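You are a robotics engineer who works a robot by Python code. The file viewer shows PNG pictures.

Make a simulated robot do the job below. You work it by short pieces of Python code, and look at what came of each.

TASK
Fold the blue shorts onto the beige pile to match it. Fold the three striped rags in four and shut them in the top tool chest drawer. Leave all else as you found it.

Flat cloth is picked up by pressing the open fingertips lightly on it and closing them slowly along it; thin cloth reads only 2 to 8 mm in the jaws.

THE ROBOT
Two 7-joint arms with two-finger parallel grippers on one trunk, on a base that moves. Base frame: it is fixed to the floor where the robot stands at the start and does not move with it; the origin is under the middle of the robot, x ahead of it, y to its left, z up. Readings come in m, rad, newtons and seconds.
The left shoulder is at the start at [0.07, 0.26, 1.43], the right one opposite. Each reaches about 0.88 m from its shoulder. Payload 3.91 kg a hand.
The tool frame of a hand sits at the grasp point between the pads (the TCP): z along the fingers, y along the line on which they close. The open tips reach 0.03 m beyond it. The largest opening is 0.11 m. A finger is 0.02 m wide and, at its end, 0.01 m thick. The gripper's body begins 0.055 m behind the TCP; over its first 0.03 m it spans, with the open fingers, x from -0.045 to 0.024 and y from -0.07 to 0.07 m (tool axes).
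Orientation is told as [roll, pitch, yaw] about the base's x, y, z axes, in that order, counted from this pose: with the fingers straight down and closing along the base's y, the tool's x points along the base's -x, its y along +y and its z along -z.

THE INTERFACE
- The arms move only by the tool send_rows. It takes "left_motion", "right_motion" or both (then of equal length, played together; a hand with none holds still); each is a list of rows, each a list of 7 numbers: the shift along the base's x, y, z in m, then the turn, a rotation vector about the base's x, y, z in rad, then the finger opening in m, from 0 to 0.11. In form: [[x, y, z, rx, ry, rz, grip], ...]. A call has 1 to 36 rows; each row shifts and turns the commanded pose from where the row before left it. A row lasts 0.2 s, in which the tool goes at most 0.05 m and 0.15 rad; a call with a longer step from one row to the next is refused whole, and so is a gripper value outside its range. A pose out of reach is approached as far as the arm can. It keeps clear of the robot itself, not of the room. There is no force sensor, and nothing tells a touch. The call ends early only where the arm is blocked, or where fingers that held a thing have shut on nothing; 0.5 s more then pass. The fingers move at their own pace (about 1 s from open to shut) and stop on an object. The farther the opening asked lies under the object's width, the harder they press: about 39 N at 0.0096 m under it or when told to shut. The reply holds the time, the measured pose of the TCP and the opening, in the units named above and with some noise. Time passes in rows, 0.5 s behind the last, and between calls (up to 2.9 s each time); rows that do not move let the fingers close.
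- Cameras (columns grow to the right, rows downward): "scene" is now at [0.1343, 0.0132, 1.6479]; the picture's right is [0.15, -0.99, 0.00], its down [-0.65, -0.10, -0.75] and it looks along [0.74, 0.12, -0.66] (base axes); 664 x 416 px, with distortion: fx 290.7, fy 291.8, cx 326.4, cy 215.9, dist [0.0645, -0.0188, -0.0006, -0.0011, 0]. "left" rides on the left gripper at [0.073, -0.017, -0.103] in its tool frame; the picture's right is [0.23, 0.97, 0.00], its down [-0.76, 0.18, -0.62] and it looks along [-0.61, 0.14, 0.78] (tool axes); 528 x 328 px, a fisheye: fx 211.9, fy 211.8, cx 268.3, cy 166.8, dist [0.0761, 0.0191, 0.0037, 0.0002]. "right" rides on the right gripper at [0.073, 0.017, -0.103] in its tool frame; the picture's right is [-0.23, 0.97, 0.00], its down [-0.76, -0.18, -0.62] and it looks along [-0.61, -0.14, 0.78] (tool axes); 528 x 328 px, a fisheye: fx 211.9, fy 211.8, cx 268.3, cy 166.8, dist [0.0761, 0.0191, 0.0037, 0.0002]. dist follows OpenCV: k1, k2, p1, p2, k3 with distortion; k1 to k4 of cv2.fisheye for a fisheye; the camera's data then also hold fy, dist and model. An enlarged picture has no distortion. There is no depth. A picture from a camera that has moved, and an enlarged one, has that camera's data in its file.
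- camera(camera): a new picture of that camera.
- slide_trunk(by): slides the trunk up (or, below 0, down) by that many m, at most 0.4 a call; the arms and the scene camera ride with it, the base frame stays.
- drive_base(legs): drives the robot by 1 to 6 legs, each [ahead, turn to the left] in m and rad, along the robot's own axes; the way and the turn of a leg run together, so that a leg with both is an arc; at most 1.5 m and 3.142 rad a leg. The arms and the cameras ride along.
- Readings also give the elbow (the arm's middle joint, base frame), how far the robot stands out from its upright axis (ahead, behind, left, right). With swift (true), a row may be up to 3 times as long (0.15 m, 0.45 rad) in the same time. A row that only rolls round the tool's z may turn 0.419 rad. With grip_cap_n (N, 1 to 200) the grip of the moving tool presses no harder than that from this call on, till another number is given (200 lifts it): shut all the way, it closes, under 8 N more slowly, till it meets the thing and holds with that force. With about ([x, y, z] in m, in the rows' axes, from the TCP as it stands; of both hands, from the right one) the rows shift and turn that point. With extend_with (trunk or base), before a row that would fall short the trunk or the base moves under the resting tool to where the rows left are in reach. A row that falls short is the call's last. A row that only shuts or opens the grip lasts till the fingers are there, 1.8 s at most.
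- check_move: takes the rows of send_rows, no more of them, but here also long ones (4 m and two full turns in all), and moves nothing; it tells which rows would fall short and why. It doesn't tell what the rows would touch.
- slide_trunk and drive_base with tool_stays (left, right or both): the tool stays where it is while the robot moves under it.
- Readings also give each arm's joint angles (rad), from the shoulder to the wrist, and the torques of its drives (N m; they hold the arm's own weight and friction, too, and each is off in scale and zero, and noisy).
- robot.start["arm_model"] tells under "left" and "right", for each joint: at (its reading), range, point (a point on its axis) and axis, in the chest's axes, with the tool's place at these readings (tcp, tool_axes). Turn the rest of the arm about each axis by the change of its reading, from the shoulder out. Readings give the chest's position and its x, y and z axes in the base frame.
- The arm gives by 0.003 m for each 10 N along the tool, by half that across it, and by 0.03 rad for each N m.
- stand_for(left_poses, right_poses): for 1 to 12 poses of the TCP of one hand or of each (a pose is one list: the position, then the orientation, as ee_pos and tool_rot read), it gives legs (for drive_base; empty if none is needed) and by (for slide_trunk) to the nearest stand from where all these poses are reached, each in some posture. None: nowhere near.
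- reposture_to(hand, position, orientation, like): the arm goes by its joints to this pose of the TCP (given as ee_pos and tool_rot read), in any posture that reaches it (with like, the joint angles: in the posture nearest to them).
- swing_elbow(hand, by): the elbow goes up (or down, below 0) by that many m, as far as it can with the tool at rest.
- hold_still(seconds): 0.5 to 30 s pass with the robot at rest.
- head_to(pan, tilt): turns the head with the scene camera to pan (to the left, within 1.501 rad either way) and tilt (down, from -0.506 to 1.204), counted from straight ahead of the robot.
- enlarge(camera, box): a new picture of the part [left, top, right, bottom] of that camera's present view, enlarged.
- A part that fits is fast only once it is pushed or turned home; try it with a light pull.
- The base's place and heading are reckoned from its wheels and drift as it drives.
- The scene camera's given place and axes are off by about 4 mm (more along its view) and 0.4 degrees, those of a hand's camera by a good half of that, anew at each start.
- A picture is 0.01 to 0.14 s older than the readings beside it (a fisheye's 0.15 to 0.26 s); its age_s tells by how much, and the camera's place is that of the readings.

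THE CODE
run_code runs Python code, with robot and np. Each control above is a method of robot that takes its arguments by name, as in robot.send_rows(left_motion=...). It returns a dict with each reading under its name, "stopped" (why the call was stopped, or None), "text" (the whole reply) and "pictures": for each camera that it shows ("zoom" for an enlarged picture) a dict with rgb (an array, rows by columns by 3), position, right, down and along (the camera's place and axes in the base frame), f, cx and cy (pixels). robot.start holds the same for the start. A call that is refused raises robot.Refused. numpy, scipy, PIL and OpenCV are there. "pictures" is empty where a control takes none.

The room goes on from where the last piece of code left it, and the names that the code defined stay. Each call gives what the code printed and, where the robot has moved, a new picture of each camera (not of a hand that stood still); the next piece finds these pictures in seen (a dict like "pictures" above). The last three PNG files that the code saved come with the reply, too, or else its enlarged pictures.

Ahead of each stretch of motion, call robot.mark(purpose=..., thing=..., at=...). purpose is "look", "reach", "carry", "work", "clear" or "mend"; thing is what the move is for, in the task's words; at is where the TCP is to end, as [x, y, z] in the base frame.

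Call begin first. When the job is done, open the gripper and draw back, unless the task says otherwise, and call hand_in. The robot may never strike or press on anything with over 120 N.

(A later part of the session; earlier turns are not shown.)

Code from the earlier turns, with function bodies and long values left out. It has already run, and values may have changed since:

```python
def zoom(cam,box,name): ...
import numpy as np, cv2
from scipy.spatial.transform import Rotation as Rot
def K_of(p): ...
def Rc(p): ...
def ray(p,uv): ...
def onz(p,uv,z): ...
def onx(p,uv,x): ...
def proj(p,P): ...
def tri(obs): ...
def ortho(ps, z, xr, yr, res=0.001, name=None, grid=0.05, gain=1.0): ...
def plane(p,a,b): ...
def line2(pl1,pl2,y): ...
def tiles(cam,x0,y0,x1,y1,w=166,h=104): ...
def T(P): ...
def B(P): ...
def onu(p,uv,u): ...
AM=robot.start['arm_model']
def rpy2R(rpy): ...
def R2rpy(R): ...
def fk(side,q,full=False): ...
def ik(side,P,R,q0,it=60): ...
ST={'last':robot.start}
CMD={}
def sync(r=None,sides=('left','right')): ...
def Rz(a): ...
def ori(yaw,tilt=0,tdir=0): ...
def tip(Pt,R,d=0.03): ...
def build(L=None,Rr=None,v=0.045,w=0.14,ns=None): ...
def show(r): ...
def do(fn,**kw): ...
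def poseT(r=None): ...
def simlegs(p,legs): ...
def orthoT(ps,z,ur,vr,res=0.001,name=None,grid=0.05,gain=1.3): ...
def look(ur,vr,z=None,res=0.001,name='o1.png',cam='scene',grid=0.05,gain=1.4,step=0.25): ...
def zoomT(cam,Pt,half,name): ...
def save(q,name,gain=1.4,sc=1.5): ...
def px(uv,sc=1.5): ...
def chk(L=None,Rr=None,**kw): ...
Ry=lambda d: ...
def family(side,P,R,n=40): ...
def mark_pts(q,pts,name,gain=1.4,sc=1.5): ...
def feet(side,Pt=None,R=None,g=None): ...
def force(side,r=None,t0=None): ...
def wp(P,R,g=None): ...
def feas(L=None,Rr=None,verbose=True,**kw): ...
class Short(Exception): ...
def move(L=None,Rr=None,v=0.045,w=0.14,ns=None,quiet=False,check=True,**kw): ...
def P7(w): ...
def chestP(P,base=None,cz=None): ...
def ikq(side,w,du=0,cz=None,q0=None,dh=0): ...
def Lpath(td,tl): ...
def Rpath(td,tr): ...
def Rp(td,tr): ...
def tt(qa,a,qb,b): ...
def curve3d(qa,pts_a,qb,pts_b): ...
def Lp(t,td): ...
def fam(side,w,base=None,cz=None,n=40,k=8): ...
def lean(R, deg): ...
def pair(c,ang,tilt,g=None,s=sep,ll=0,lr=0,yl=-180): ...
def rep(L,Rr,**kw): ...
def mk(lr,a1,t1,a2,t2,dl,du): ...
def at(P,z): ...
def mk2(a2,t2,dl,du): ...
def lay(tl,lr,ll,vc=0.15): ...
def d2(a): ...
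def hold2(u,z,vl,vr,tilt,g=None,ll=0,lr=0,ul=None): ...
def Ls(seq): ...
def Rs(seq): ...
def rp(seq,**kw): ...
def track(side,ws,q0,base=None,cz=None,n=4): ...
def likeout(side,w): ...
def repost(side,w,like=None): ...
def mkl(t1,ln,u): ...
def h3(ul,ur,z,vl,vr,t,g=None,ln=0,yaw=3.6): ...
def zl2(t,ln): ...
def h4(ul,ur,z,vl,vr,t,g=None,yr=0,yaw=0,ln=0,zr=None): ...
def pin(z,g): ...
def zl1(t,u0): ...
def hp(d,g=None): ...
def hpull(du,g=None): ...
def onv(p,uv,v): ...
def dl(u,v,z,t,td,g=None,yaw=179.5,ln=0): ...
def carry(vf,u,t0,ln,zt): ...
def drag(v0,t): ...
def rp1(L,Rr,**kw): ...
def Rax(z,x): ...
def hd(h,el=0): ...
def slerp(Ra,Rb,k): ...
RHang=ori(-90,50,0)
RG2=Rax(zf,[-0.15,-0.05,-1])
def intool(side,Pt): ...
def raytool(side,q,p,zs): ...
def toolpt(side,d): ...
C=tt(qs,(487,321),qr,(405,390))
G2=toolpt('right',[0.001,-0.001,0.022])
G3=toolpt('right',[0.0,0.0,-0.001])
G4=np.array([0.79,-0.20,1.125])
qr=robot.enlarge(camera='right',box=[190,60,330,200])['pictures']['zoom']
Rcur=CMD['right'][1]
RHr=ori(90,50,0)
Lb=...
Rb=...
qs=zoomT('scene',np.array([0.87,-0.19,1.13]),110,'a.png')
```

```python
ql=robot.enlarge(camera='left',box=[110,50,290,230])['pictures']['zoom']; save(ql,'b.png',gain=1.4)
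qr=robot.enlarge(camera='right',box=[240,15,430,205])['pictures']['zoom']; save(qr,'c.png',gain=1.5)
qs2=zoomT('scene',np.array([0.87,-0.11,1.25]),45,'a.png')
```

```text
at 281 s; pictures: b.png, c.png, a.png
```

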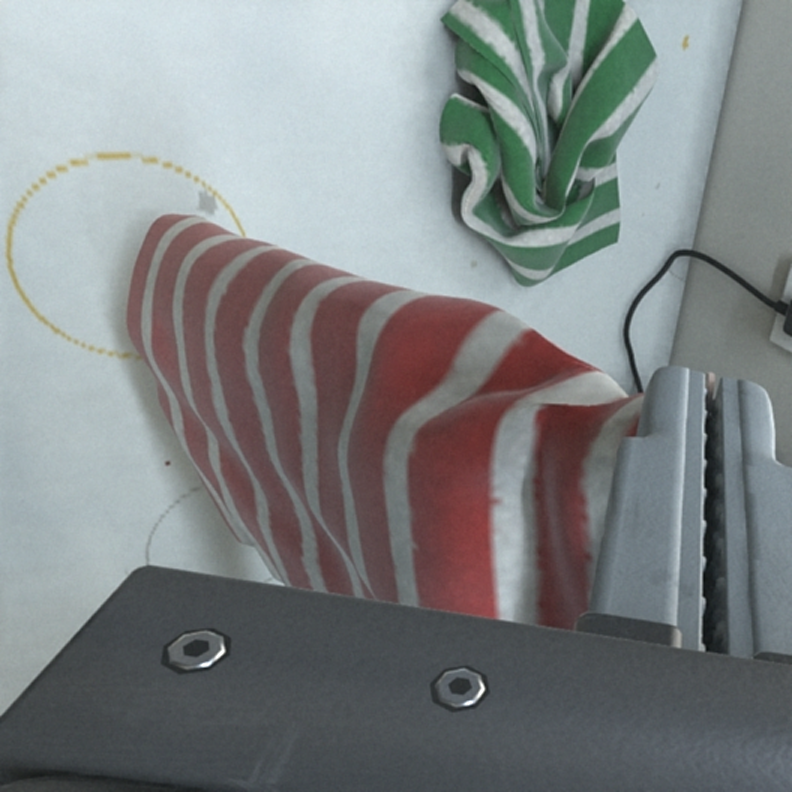

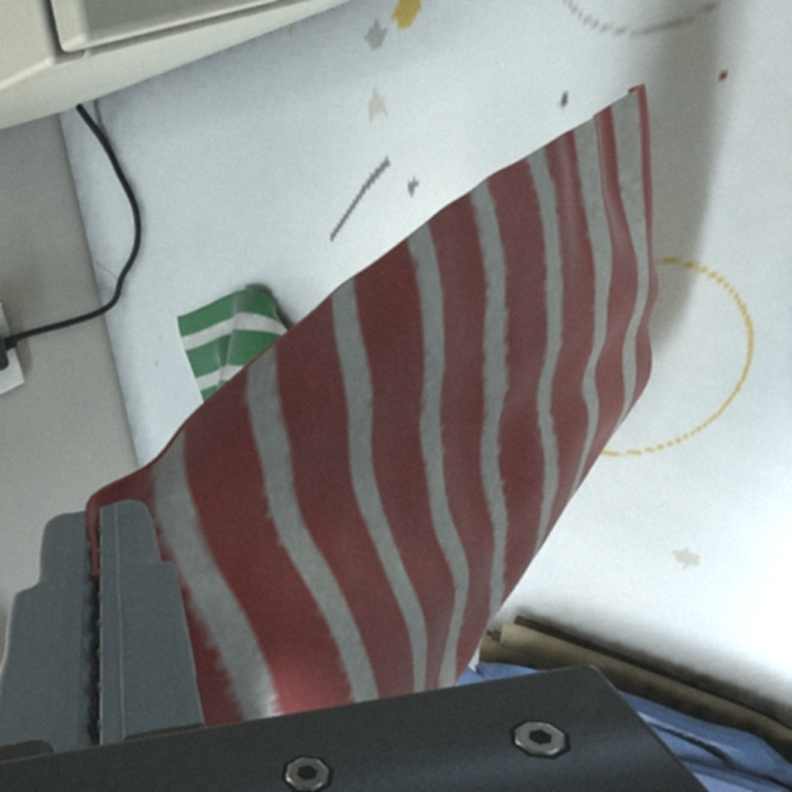

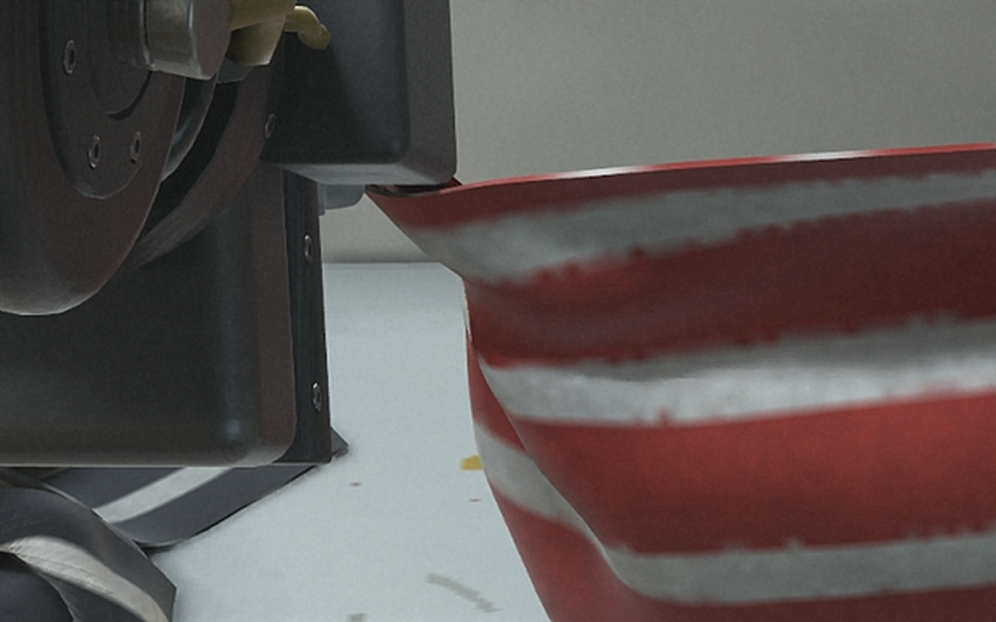

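```python
tt(qs,(758,478),qr,(645,87))
curve3d(qs,[(700,495),(650,512),(600,523),(550,530),(510,520),(475,503)],ql,[(240,540),(190,462),(160,405),(135,335),(127,290),(135,255),(150,222),(165,214),(200,217)])
curve3d(qs,[(700,495),(650,512),(600,523),(550,530)],qr,[(645,87),(650,150),(652,240),(658,290),(650,330),(650,375),(635,410)])
```

```text
[ 0.8809 -0.3402  0.978 ] miss 0.0067
(700, 495) [ 0.8778 -0.3083  0.9618] 0.0001
(650, 512) [ 0.8729 -0.2774  0.9504] 0.0001
(600, 523) [ 0.8706 -0.2461  0.9419] 0.0
(550, 530) [ 0.8728 -0.2142  0.9313] 0.0
(510, 520) [ 0.8795 -0.1885  0.9331] 0.0
(475, 503) [ 0.8849 -0.167   0.9453] 0.0008
(700, 495) [ 0.8832 -0.3092  0.9545] 0.0
(650, 512) [ 0.8809 -0.2782  0.9396] 0.0
(600, 523) [ 0.8722 -0.2461  0.9397] 0.0
(550, 530) [ 0.8675 -0.2144  0.9387] 0.0
at 281 s; pictures: none, as the robot has not moved
```

```python
S=0.228
def H(u,z,vc,t,g=0.0,s=None,dz=0,du=0):
    s=S if s is None else s
    return wp(np.array([u+du,vc+s/2,z+dz]),ori(-90,t,0),g),wp(np.array([u,vc-s/2,z]),ori(90,t,0),g)
for u in (0.76,0.80):
  for t in (20,30,40,50):
    seq=[H(u,1.265,-0.14,t),H(u+0.01,1.21,-0.17,t),H(u+0.04,1.17,-0.28,t)]
    print(u,t,rp(seq)[:200])
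```

```text
0.76 20 every row is in reach
0.76 30 every row is in reach
0.76 40 every row is in reach
0.76 50 left hand would fall short: row 3 (row 3: joint 4 at its end; short by 0.016 m and 0.0 rad; AP)
0.8 20 every row is in reach
0.8 30 every row is in reach
0.8 40 every row is in reach
0.8 50 every row is in reach
at 281 s; pictures: scene
```

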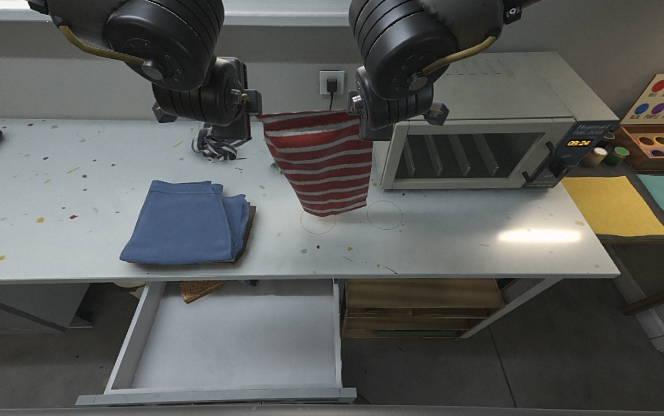

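```python
seq=[H(0.76,1.275,-0.13,18)]
robot.mark(purpose='work',thing='red striped rag',at=list(map(float,seq[-1][1][0])))
r=move(Ls(seq),Rs(seq))
ql=robot.enlarge(camera='left',box=[130,30,330,230])['pictures']['zoom']; save(ql,'b.png',gain=1.4)
qr=robot.enlarge(camera='right',box=[200,15,400,215])['pictures']['zoom']; save(qr,'c.png',gain=1.5)
qs=zoomT('scene',np.array([0.76,-0.15,1.10]),110,'a.png')
```

```text
t=282.7 stopped=None base=[0.2966, -0.1762, 0.186] chestz=1.425
 left tipT=[ 0.7608 -0.015   1.2751] err=[0.0006 0.0012 0.0001] gap=0.0019 q=[ 2.26  0.53 -2.07  2.18 -1.14  0.1   1.59] elbowT=[0.6  0.2  1.63]
 right tipT=[ 0.7597 -0.2429  1.276 ] err=[-0.0006  0.0011  0.001 ] gap=0.0019 q=[ 2.18  0.01 -1.9   1.87 -1.18  0.19  1.84] elbowT=[ 0.64 -0.47  1.63]
at 285 s; pictures: scene, right, left, b.png, c.png, a.png
```

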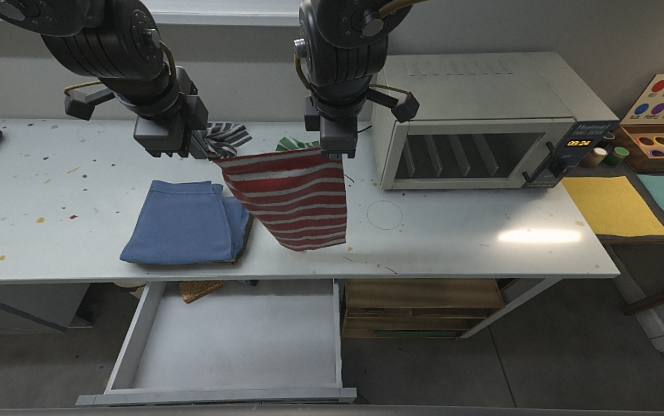

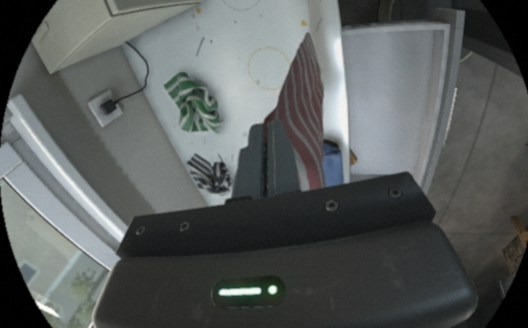

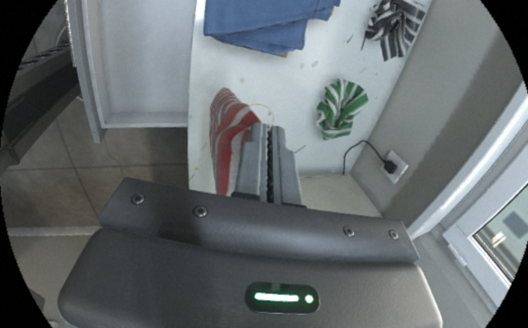

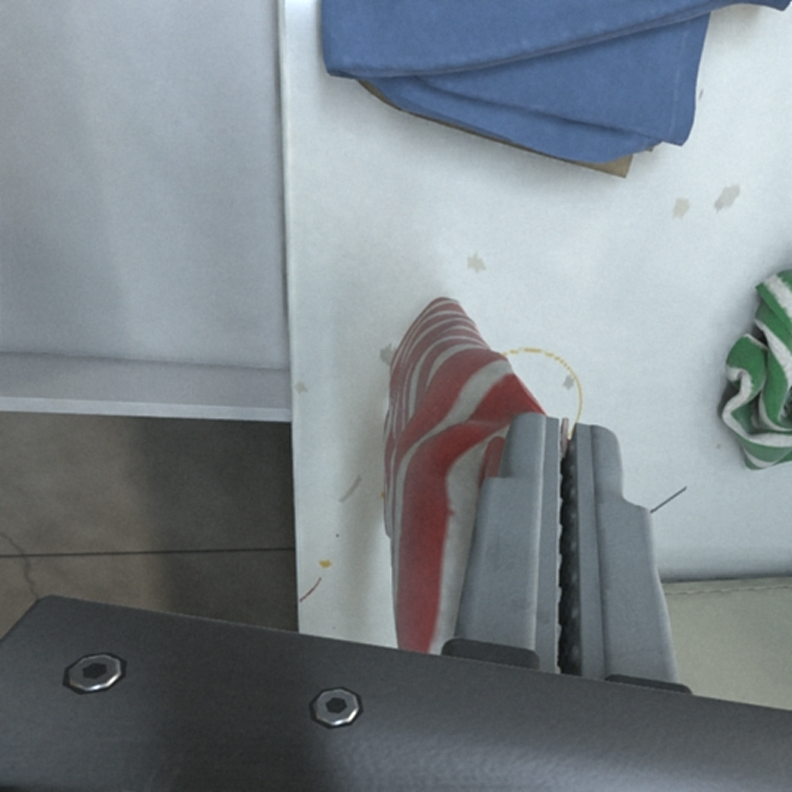

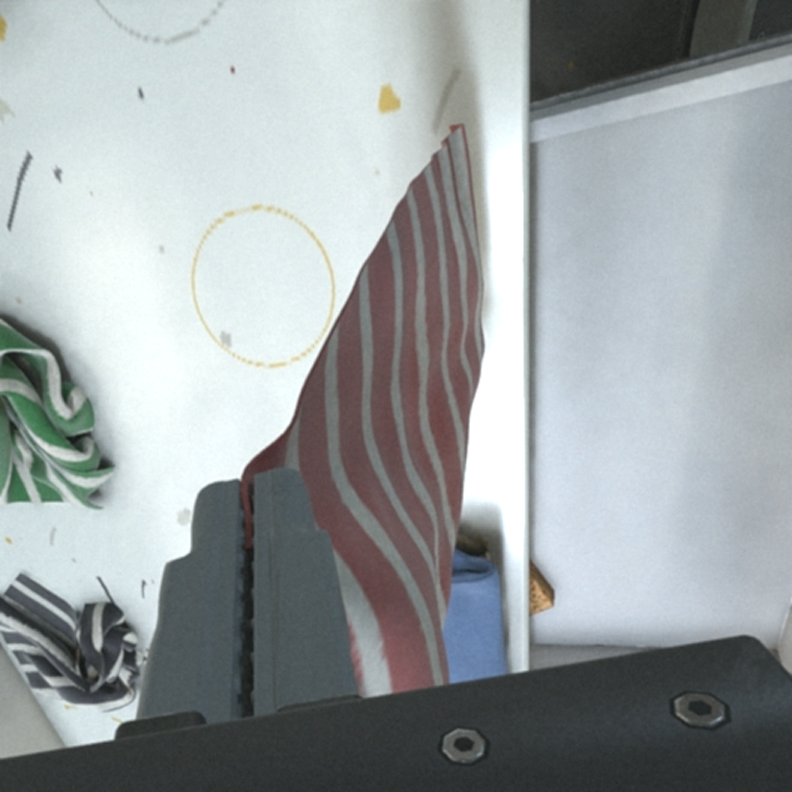

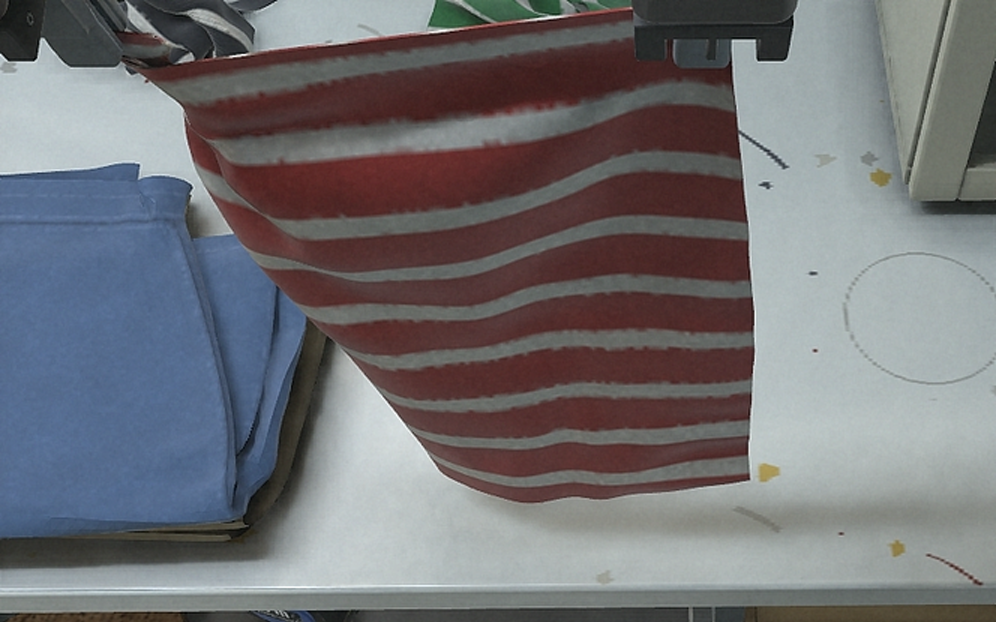

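```python
def Ru(d): return Rot.from_rotvec(B([np.radians(d),0,0])).as_matrix()
def HS(u,z,vc,t,a,s=0.226,k=0.8):
    d=np.array([0,np.cos(np.radians(a)),-np.sin(np.radians(a))]); c=np.array([u,vc,z])
    return wp(c+d*s/2,Ru(-a*k)@ori(-90,t,0),0.0),wp(c-d*s/2,Ru(-a*k*0.6)@ori(90,t,0),0.0)
for t in (25,35,45):
  for u in (0.80,0.85):
    seq=[HS(u,1.305,-0.14,t,35)]
    print(t,u,rp(seq)[:200])
print(T(HS(0.8,1.3,-0.14,30,35)[0][1][:,2]))
```

```text
25 0.8 every row is in reach
25 0.85 every row is in reach
35 0.8 every row is in reach
35 0.85 every row is in reach
45 0.8 every row is in reach
45 0.85 every row is in reach
[ 0.5    -0.4066 -0.7647]
at 286 s; pictures: scene
```

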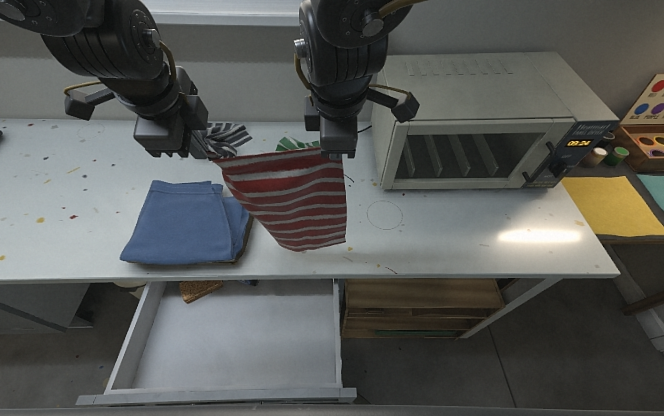

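```python
seq=[HS(0.80,1.305,-0.14,25,35)]
r=move(Ls(seq),Rs(seq),v=0.05)
ql=robot.enlarge(camera='left',box=[130,30,330,230])['pictures']['zoom']; save(ql,'b.png',gain=1.4)
qr=robot.enlarge(camera='right',box=[200,15,400,215])['pictures']['zoom']; save(qr,'c.png',gain=1.5)
qs=zoomT('scene',np.array([0.8,-0.18,1.15]),130,'a.png')
```

```text
t=287.6 stopped=None base=[0.2966, -0.1762, 0.186] chestz=1.426
 left tipT=[ 0.8001 -0.044   1.2401] err=[-0.0004  0.0036 -0.0001] gap=0.0019 q=[ 2.    0.83 -2.    2.15 -0.76 -0.13  1.41] elbowT=[0.58 0.29 1.53]
 right tipT=[ 0.7988 -0.2278  1.3709] err=[-0.002   0.0046  0.0011] gap=0.0019 q=[ 2.44 -0.27 -2.07  1.52 -1.26  0.47  1.56] elbowT=[ 0.57 -0.36  1.69]
at 290 s; pictures: scene, right, left, b.png, c.png, a.png
```

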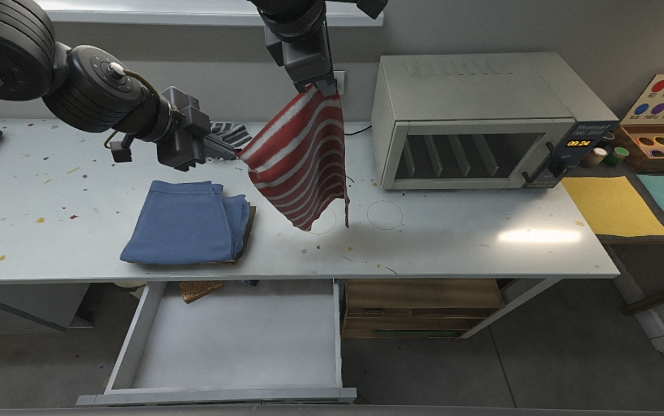

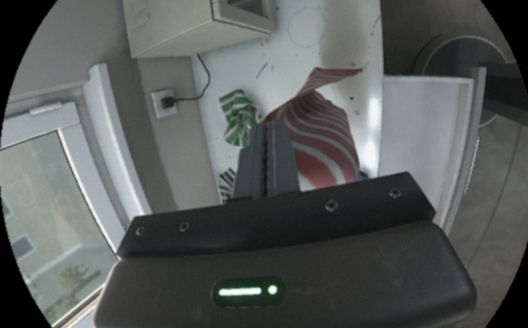

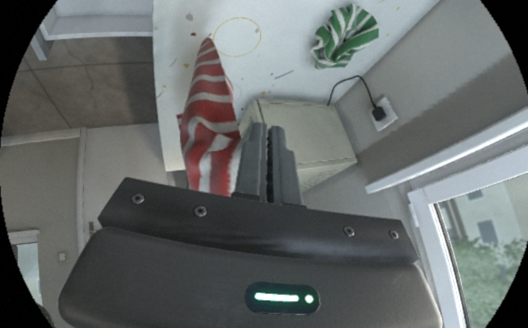

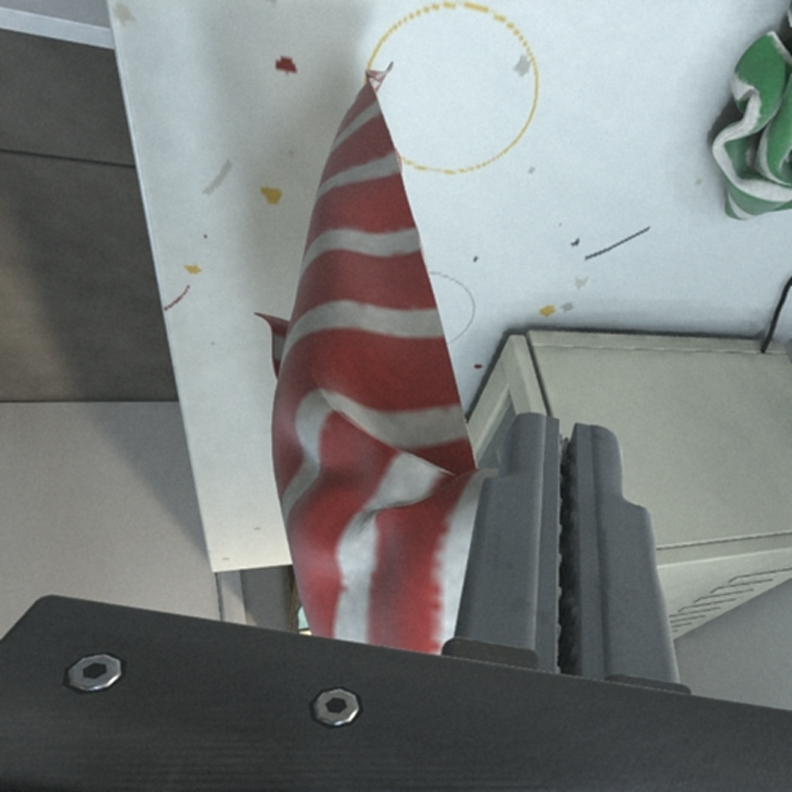

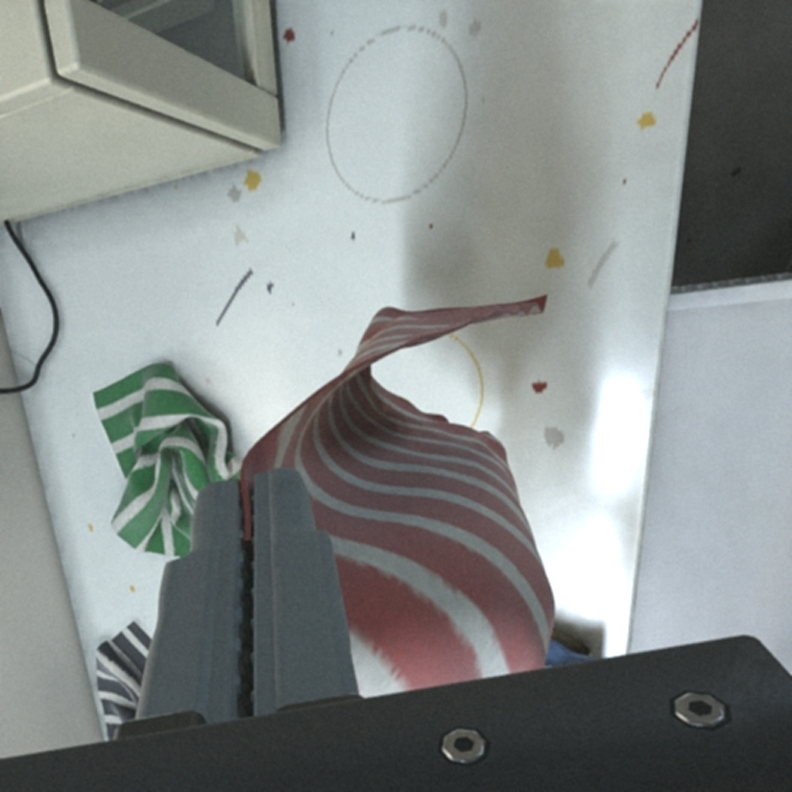

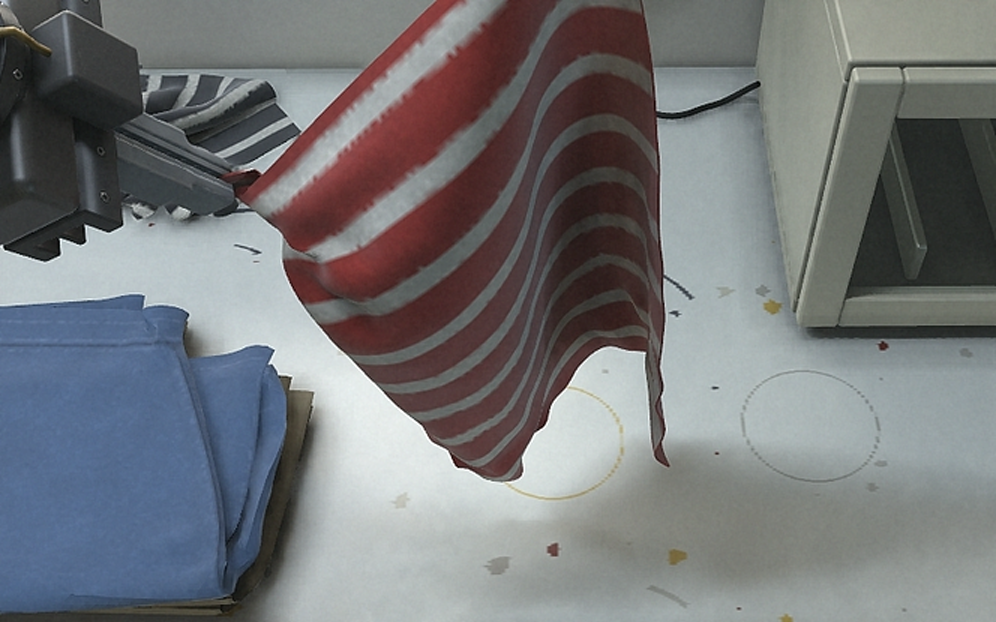

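```python
seq=[H(0.77,1.275,-0.15,18,s=0.229,dz=0.008)]
r=move(Ls(seq),Rs(seq),v=0.04)
ql=robot.enlarge(camera='left',box=[130,30,330,230])['pictures']['zoom']; save(ql,'b.png',gain=1.4)
qr=robot.enlarge(camera='right',box=[200,15,400,215])['pictures']['zoom']; save(qr,'c.png',gain=1.5)
qs=zoomT('scene',np.array([0.77,-0.15,1.10]),110,'a.png')
```

```text
t=295.1 stopped=None base=[0.2966, -0.1762, 0.186] chestz=1.426
 left tipT=[ 0.7709 -0.0355  1.2826] err=[ 0.0009  0.0002 -0.0003] gap=0.0019 q=[ 2.26  0.48 -2.04  2.12 -1.15  0.13  1.59] elbowT=[0.61 0.18 1.64]
 right tipT=[ 0.7698 -0.2639  1.2756] err=[-0.0004  0.0006  0.0006] gap=0.0019 q=[ 2.23  0.04 -2.    1.89 -1.07  0.21  1.82] elbowT=[ 0.63 -0.48  1.65]
at 298 s; pictures: scene, right, left, b.png, c.png, a.png
```

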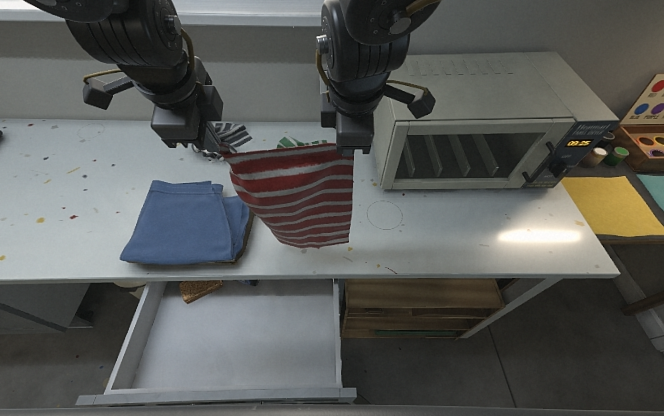

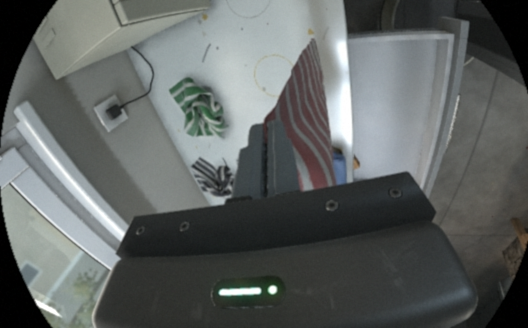

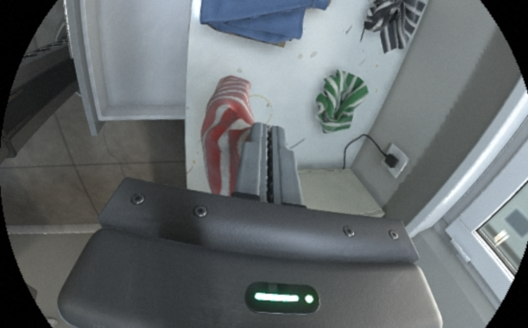

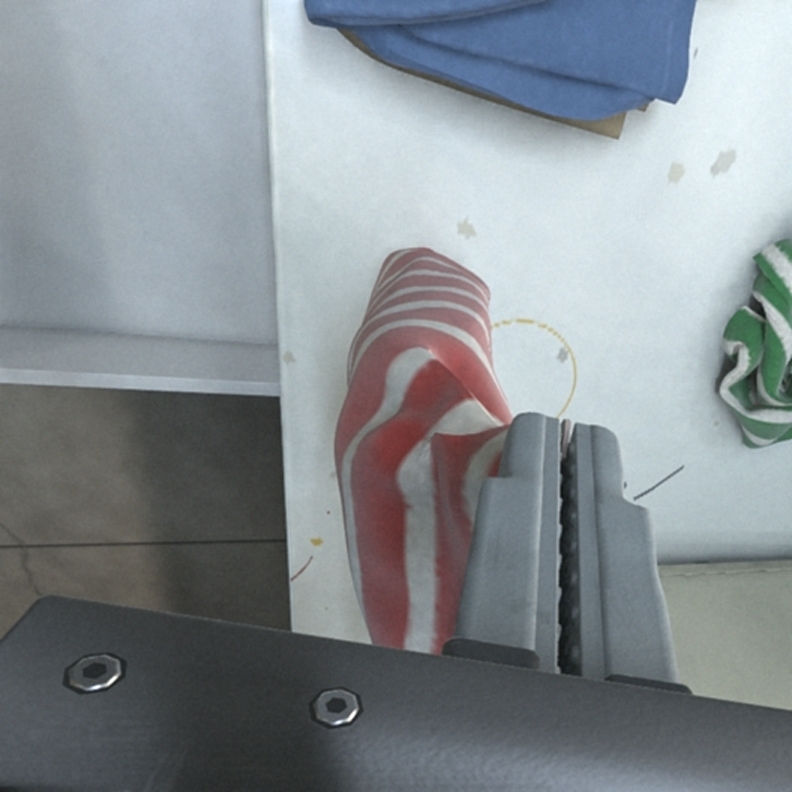

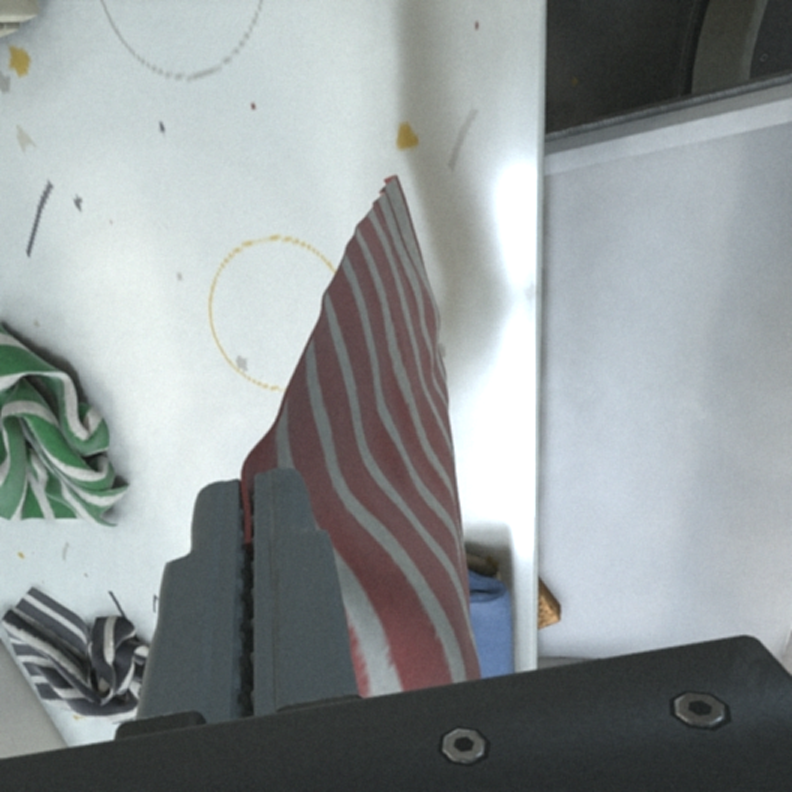

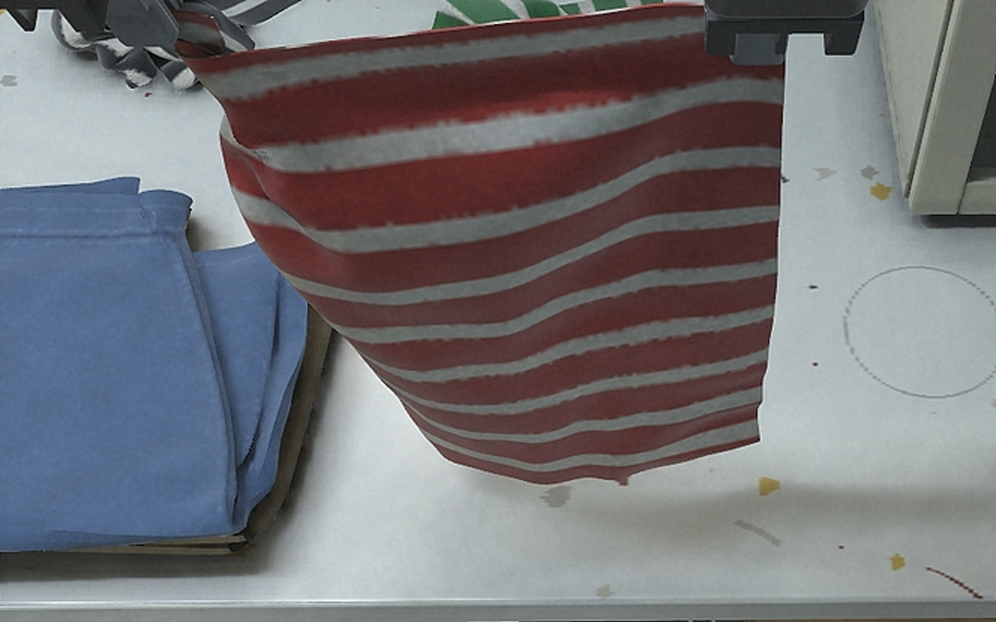

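```python
ql2=robot.enlarge(camera='left',box=[200,62,280,142])['pictures']['zoom']; save(ql2,'b.png',gain=1.4)
qs2=zoomT('scene',np.array([0.77,-0.18,0.94]),48,'a.png')
for z in (0.9,0.92,0.94): print(z,T(onz(qs,px((625,484)),z)).round(3),T(onz(ql,px((490,292)),z)).round(3),T(onz(ql,px((420,248)),z)).round(3),T(onz(qs,px((445,458)),z)).round(3))
tt(qs,(760,440),qr,(396,177))
qr2=robot.enlarge(camera='right',box=[280,30,360,110])['pictures']['zoom']; save(qr2,'c.png',gain=1.5)
```

```text
0.9 [ 0.787 -0.208  0.9  ] [ 0.858 -0.133  0.9  ] [ 0.804 -0.109  0.9  ] [ 0.805 -0.095  0.9  ]
0.92 [ 0.775 -0.209  0.92 ] [ 0.853 -0.126  0.92 ] [ 0.8   -0.103  0.92 ] [ 0.794 -0.099  0.92 ]
0.94 [ 0.764 -0.209  0.94 ] [ 0.847 -0.119  0.94 ] [ 0.797 -0.097  0.94 ] [ 0.782 -0.102  0.94 ]
[ 0.7826 -0.2844  0.9627] miss 0.0084
at 299 s; pictures: b.png, a.png, c.png
```

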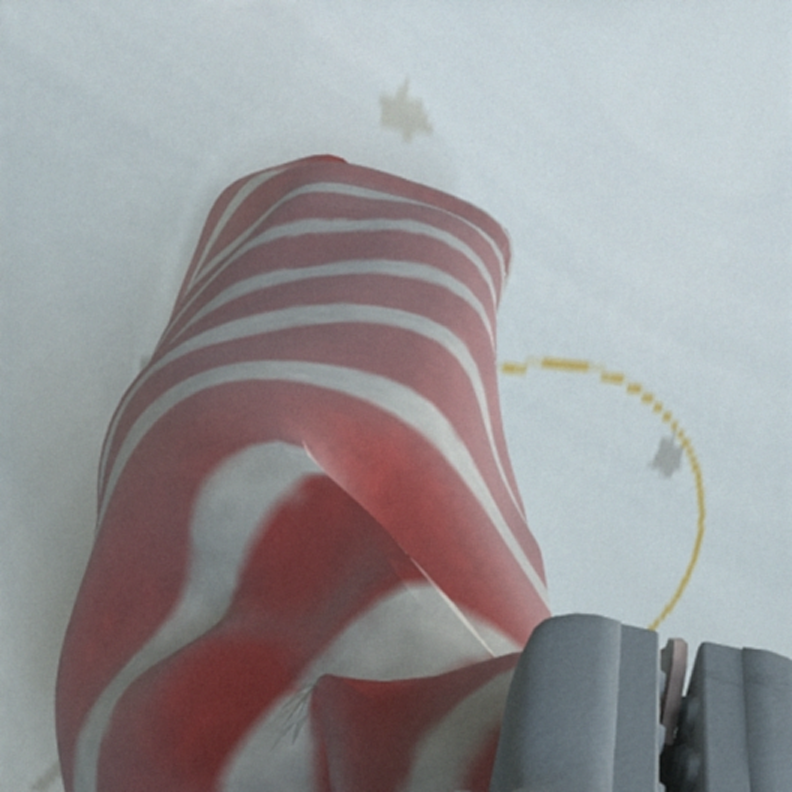

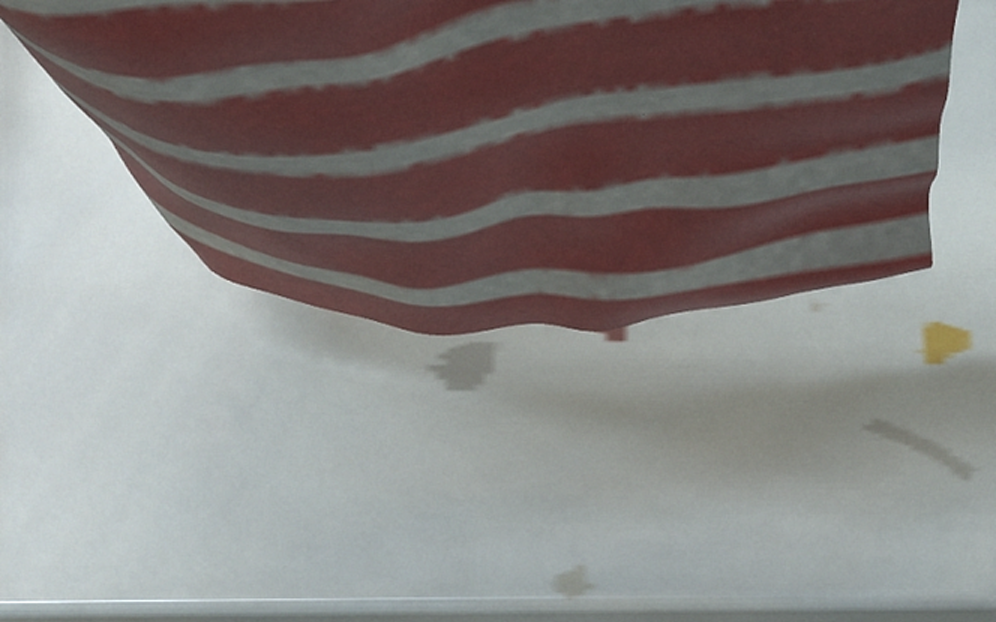

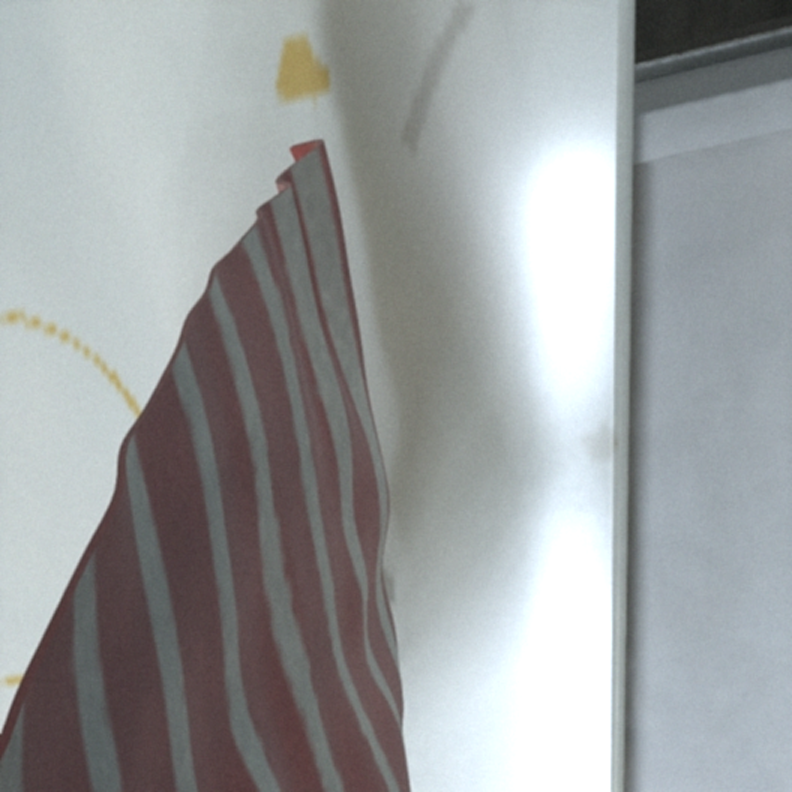

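```python
qs2=zoomT('scene',np.array([0.77,-0.05,1.27]),28,'a.png'); save(qs2,'a.png',gain=2.0)
ql2=robot.enlarge(camera='left',box=[215,100,295,180])['pictures']['zoom']; save(ql2,'b.png',gain=1.4)
```

```text
at 299 s; pictures: a.png, b.png
```

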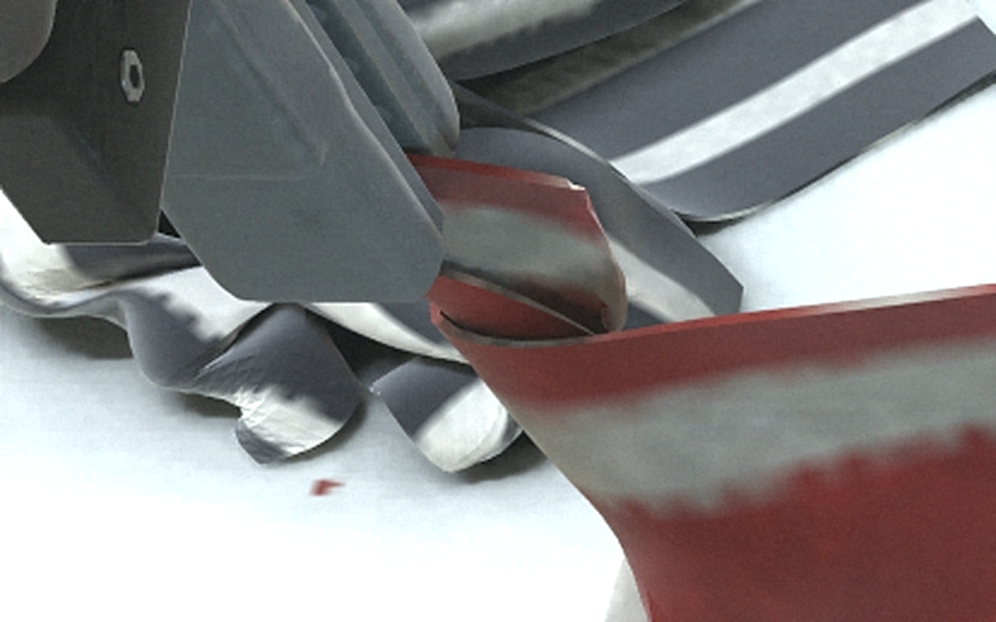

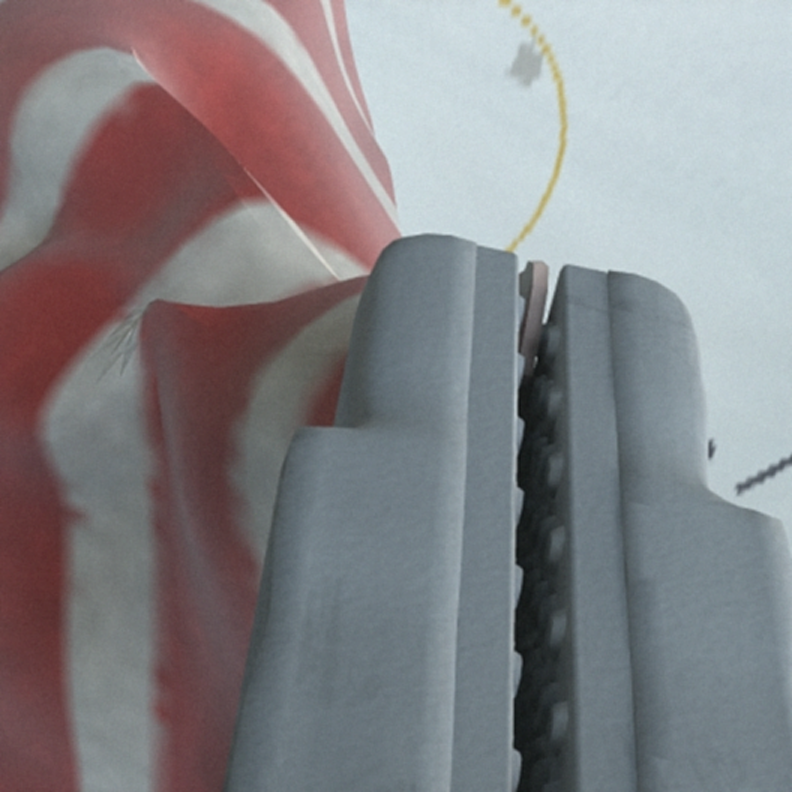

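```python
print(AM['left']['range'])
z=CMD['left'][1][:,2]
rows=[[0,0,0,*map(float,-z*2*np.pi/16),0.0] for i in range(16)]
print(robot.check_move(left_motion=rows)['text'])
print([l for l in ST['last']['text'].split('\n') if 'turn' in l])
```

```text
[[-1.15192, 2.96706], [-0.40143, 2.56563], [-2.56563, 2.56563], [0.03491, 2.51327], [-1.46608, 1.46608], [-2.00713, 2.00713], [-3.00197, 3.00197]]
left hand would fall short: row 4, 5, 6, 7, 8, 9, 10, 11, 12 (row 4: joint 5, 7 at its end (1 is at the shoulder); short by 0.001 m and 0.122 rad; another posture of the arm reaches the last pose; with extend_with the robot looks for a place from which the rows are in reach)
["left joints allow a turn about the tool's z of: [4.538, -1.396]", "right joints allow a turn about the tool's z of: [1.222, -4.887]"]
at 299 s; pictures: scene
```

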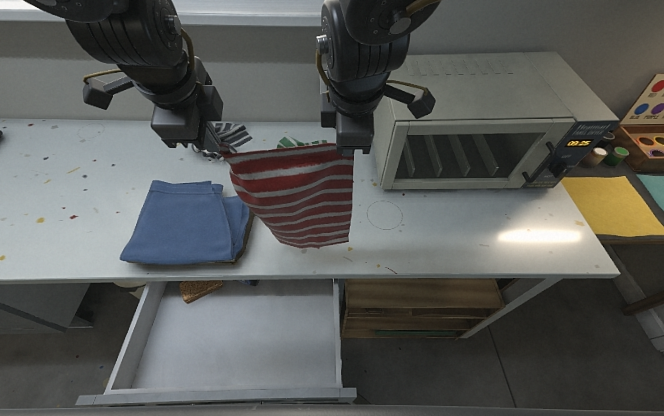

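```python
RL=Rax(hd(-80,-18),[0,0,-1])
RRh=ori(90,28,0)
Lb=[wp(np.array([0.80,-0.085,1.22]),slerp(CMD['left'][1],RL,0.5),0.0),wp(np.array([0.81,-0.155,1.165]),RL,0.0),wp(np.array([0.81,-0.15,1.16]),RL,0.03),wp(np.array([0.80,-0.08,1.15]),RL,0.03)]
Rb=[wp(np.array([0.80,-0.26,1.345]),RRh,0.0),wp(np.array([0.81,-0.26,1.365]),RRh,0.0),None,None]
print(rp1(Lb,Rb))
robot.mark(purpose='mend',thing='red striped rag',at=list(map(float,Lb[-1][0])))
r=move(Lb,Rb,v=0.045)
ql=robot.enlarge(camera='left',box=[170,40,370,240])['pictures']['zoom']; save(ql,'b.png',gain=1.5)
qs=zoomT('scene',np.array([0.81,-0.22,1.13]),100,'a.png')
```

```text
every row is in reach
t=302.5 stopped=None base=[0.2966, -0.1762, 0.186] chestz=1.425
 left tipT=[ 0.8011 -0.079   1.1499] err=[ 0.001   0.0012 -0.0001] gap=0.0298 q=[ 1.35  0.94 -1.87  1.74 -0.04  0.5   1.13] elbowT=[0.57 0.32 1.36]
 right tipT=[ 0.8096 -0.2578  1.3656] err=[-0.0008  0.0021  0.0006] gap=0.0019 q=[ 2.37  0.04 -1.97  1.78 -1.13  0.23  1.73] elbowT=[ 0.6  -0.48  1.69]
at 304 s; pictures: scene, right, left, b.png, a.png
```

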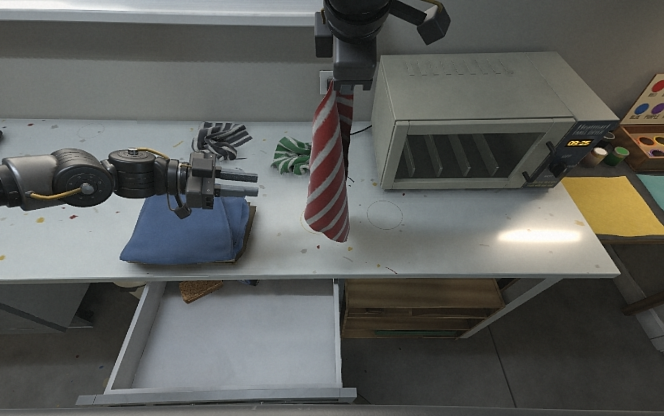

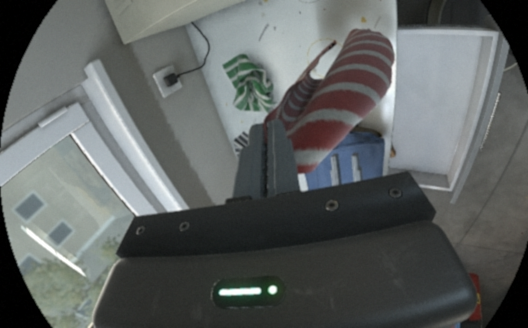

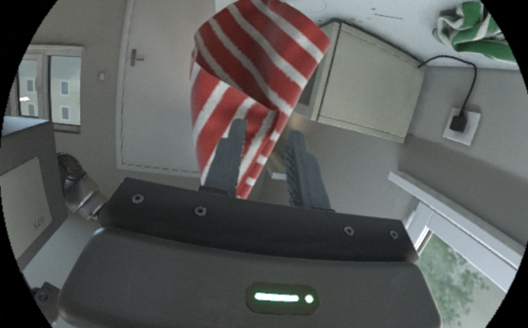

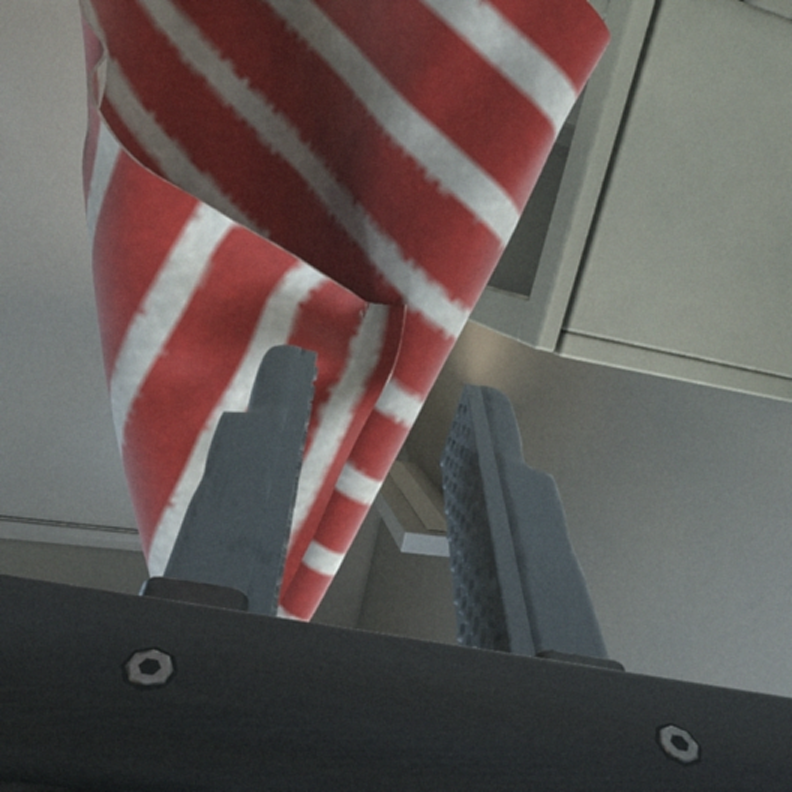

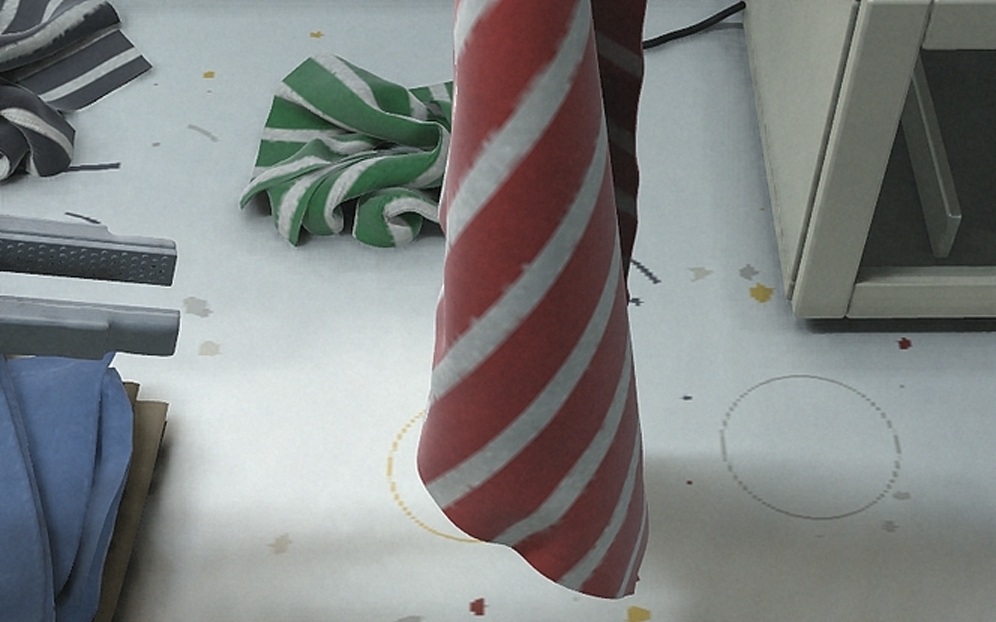

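```python
ql0=ql
Rb=[wp(np.array([0.81,-0.26,1.365]),ori(185,22,0),0.0)]
print(rp1(None,Rb))
r=move(None,Rb,w=0.15)
ql=robot.enlarge(camera='left',box=[170,40,370,240])['pictures']['zoom']; save(ql,'b.png',gain=1.5)
qs=zoomT('scene',np.array([0.81,-0.22,1.13]),100,'a.png')
```

```text
every row is in reach
t=309.9 stopped=None base=[0.2966, -0.1762, 0.186] chestz=1.425
 left tipT=[ 0.801  -0.0787  1.1498] err=[ 0.0009  0.0015 -0.0002] gap=0.0298 q=[ 1.35  0.94 -1.88  1.74 -0.04  0.5   1.13] elbowT=[0.57 0.32 1.36]
 right tipT=[ 0.8096 -0.258   1.366 ] err=[-0.0009  0.0018  0.001 ] gap=0.0019 q=[ 2.48 -0.02 -2.17  1.73 -0.89  0.43  0.08] elbowT=[ 0.57 -0.46  1.71]
at 312 s; pictures: scene, right, b.png, a.png
```

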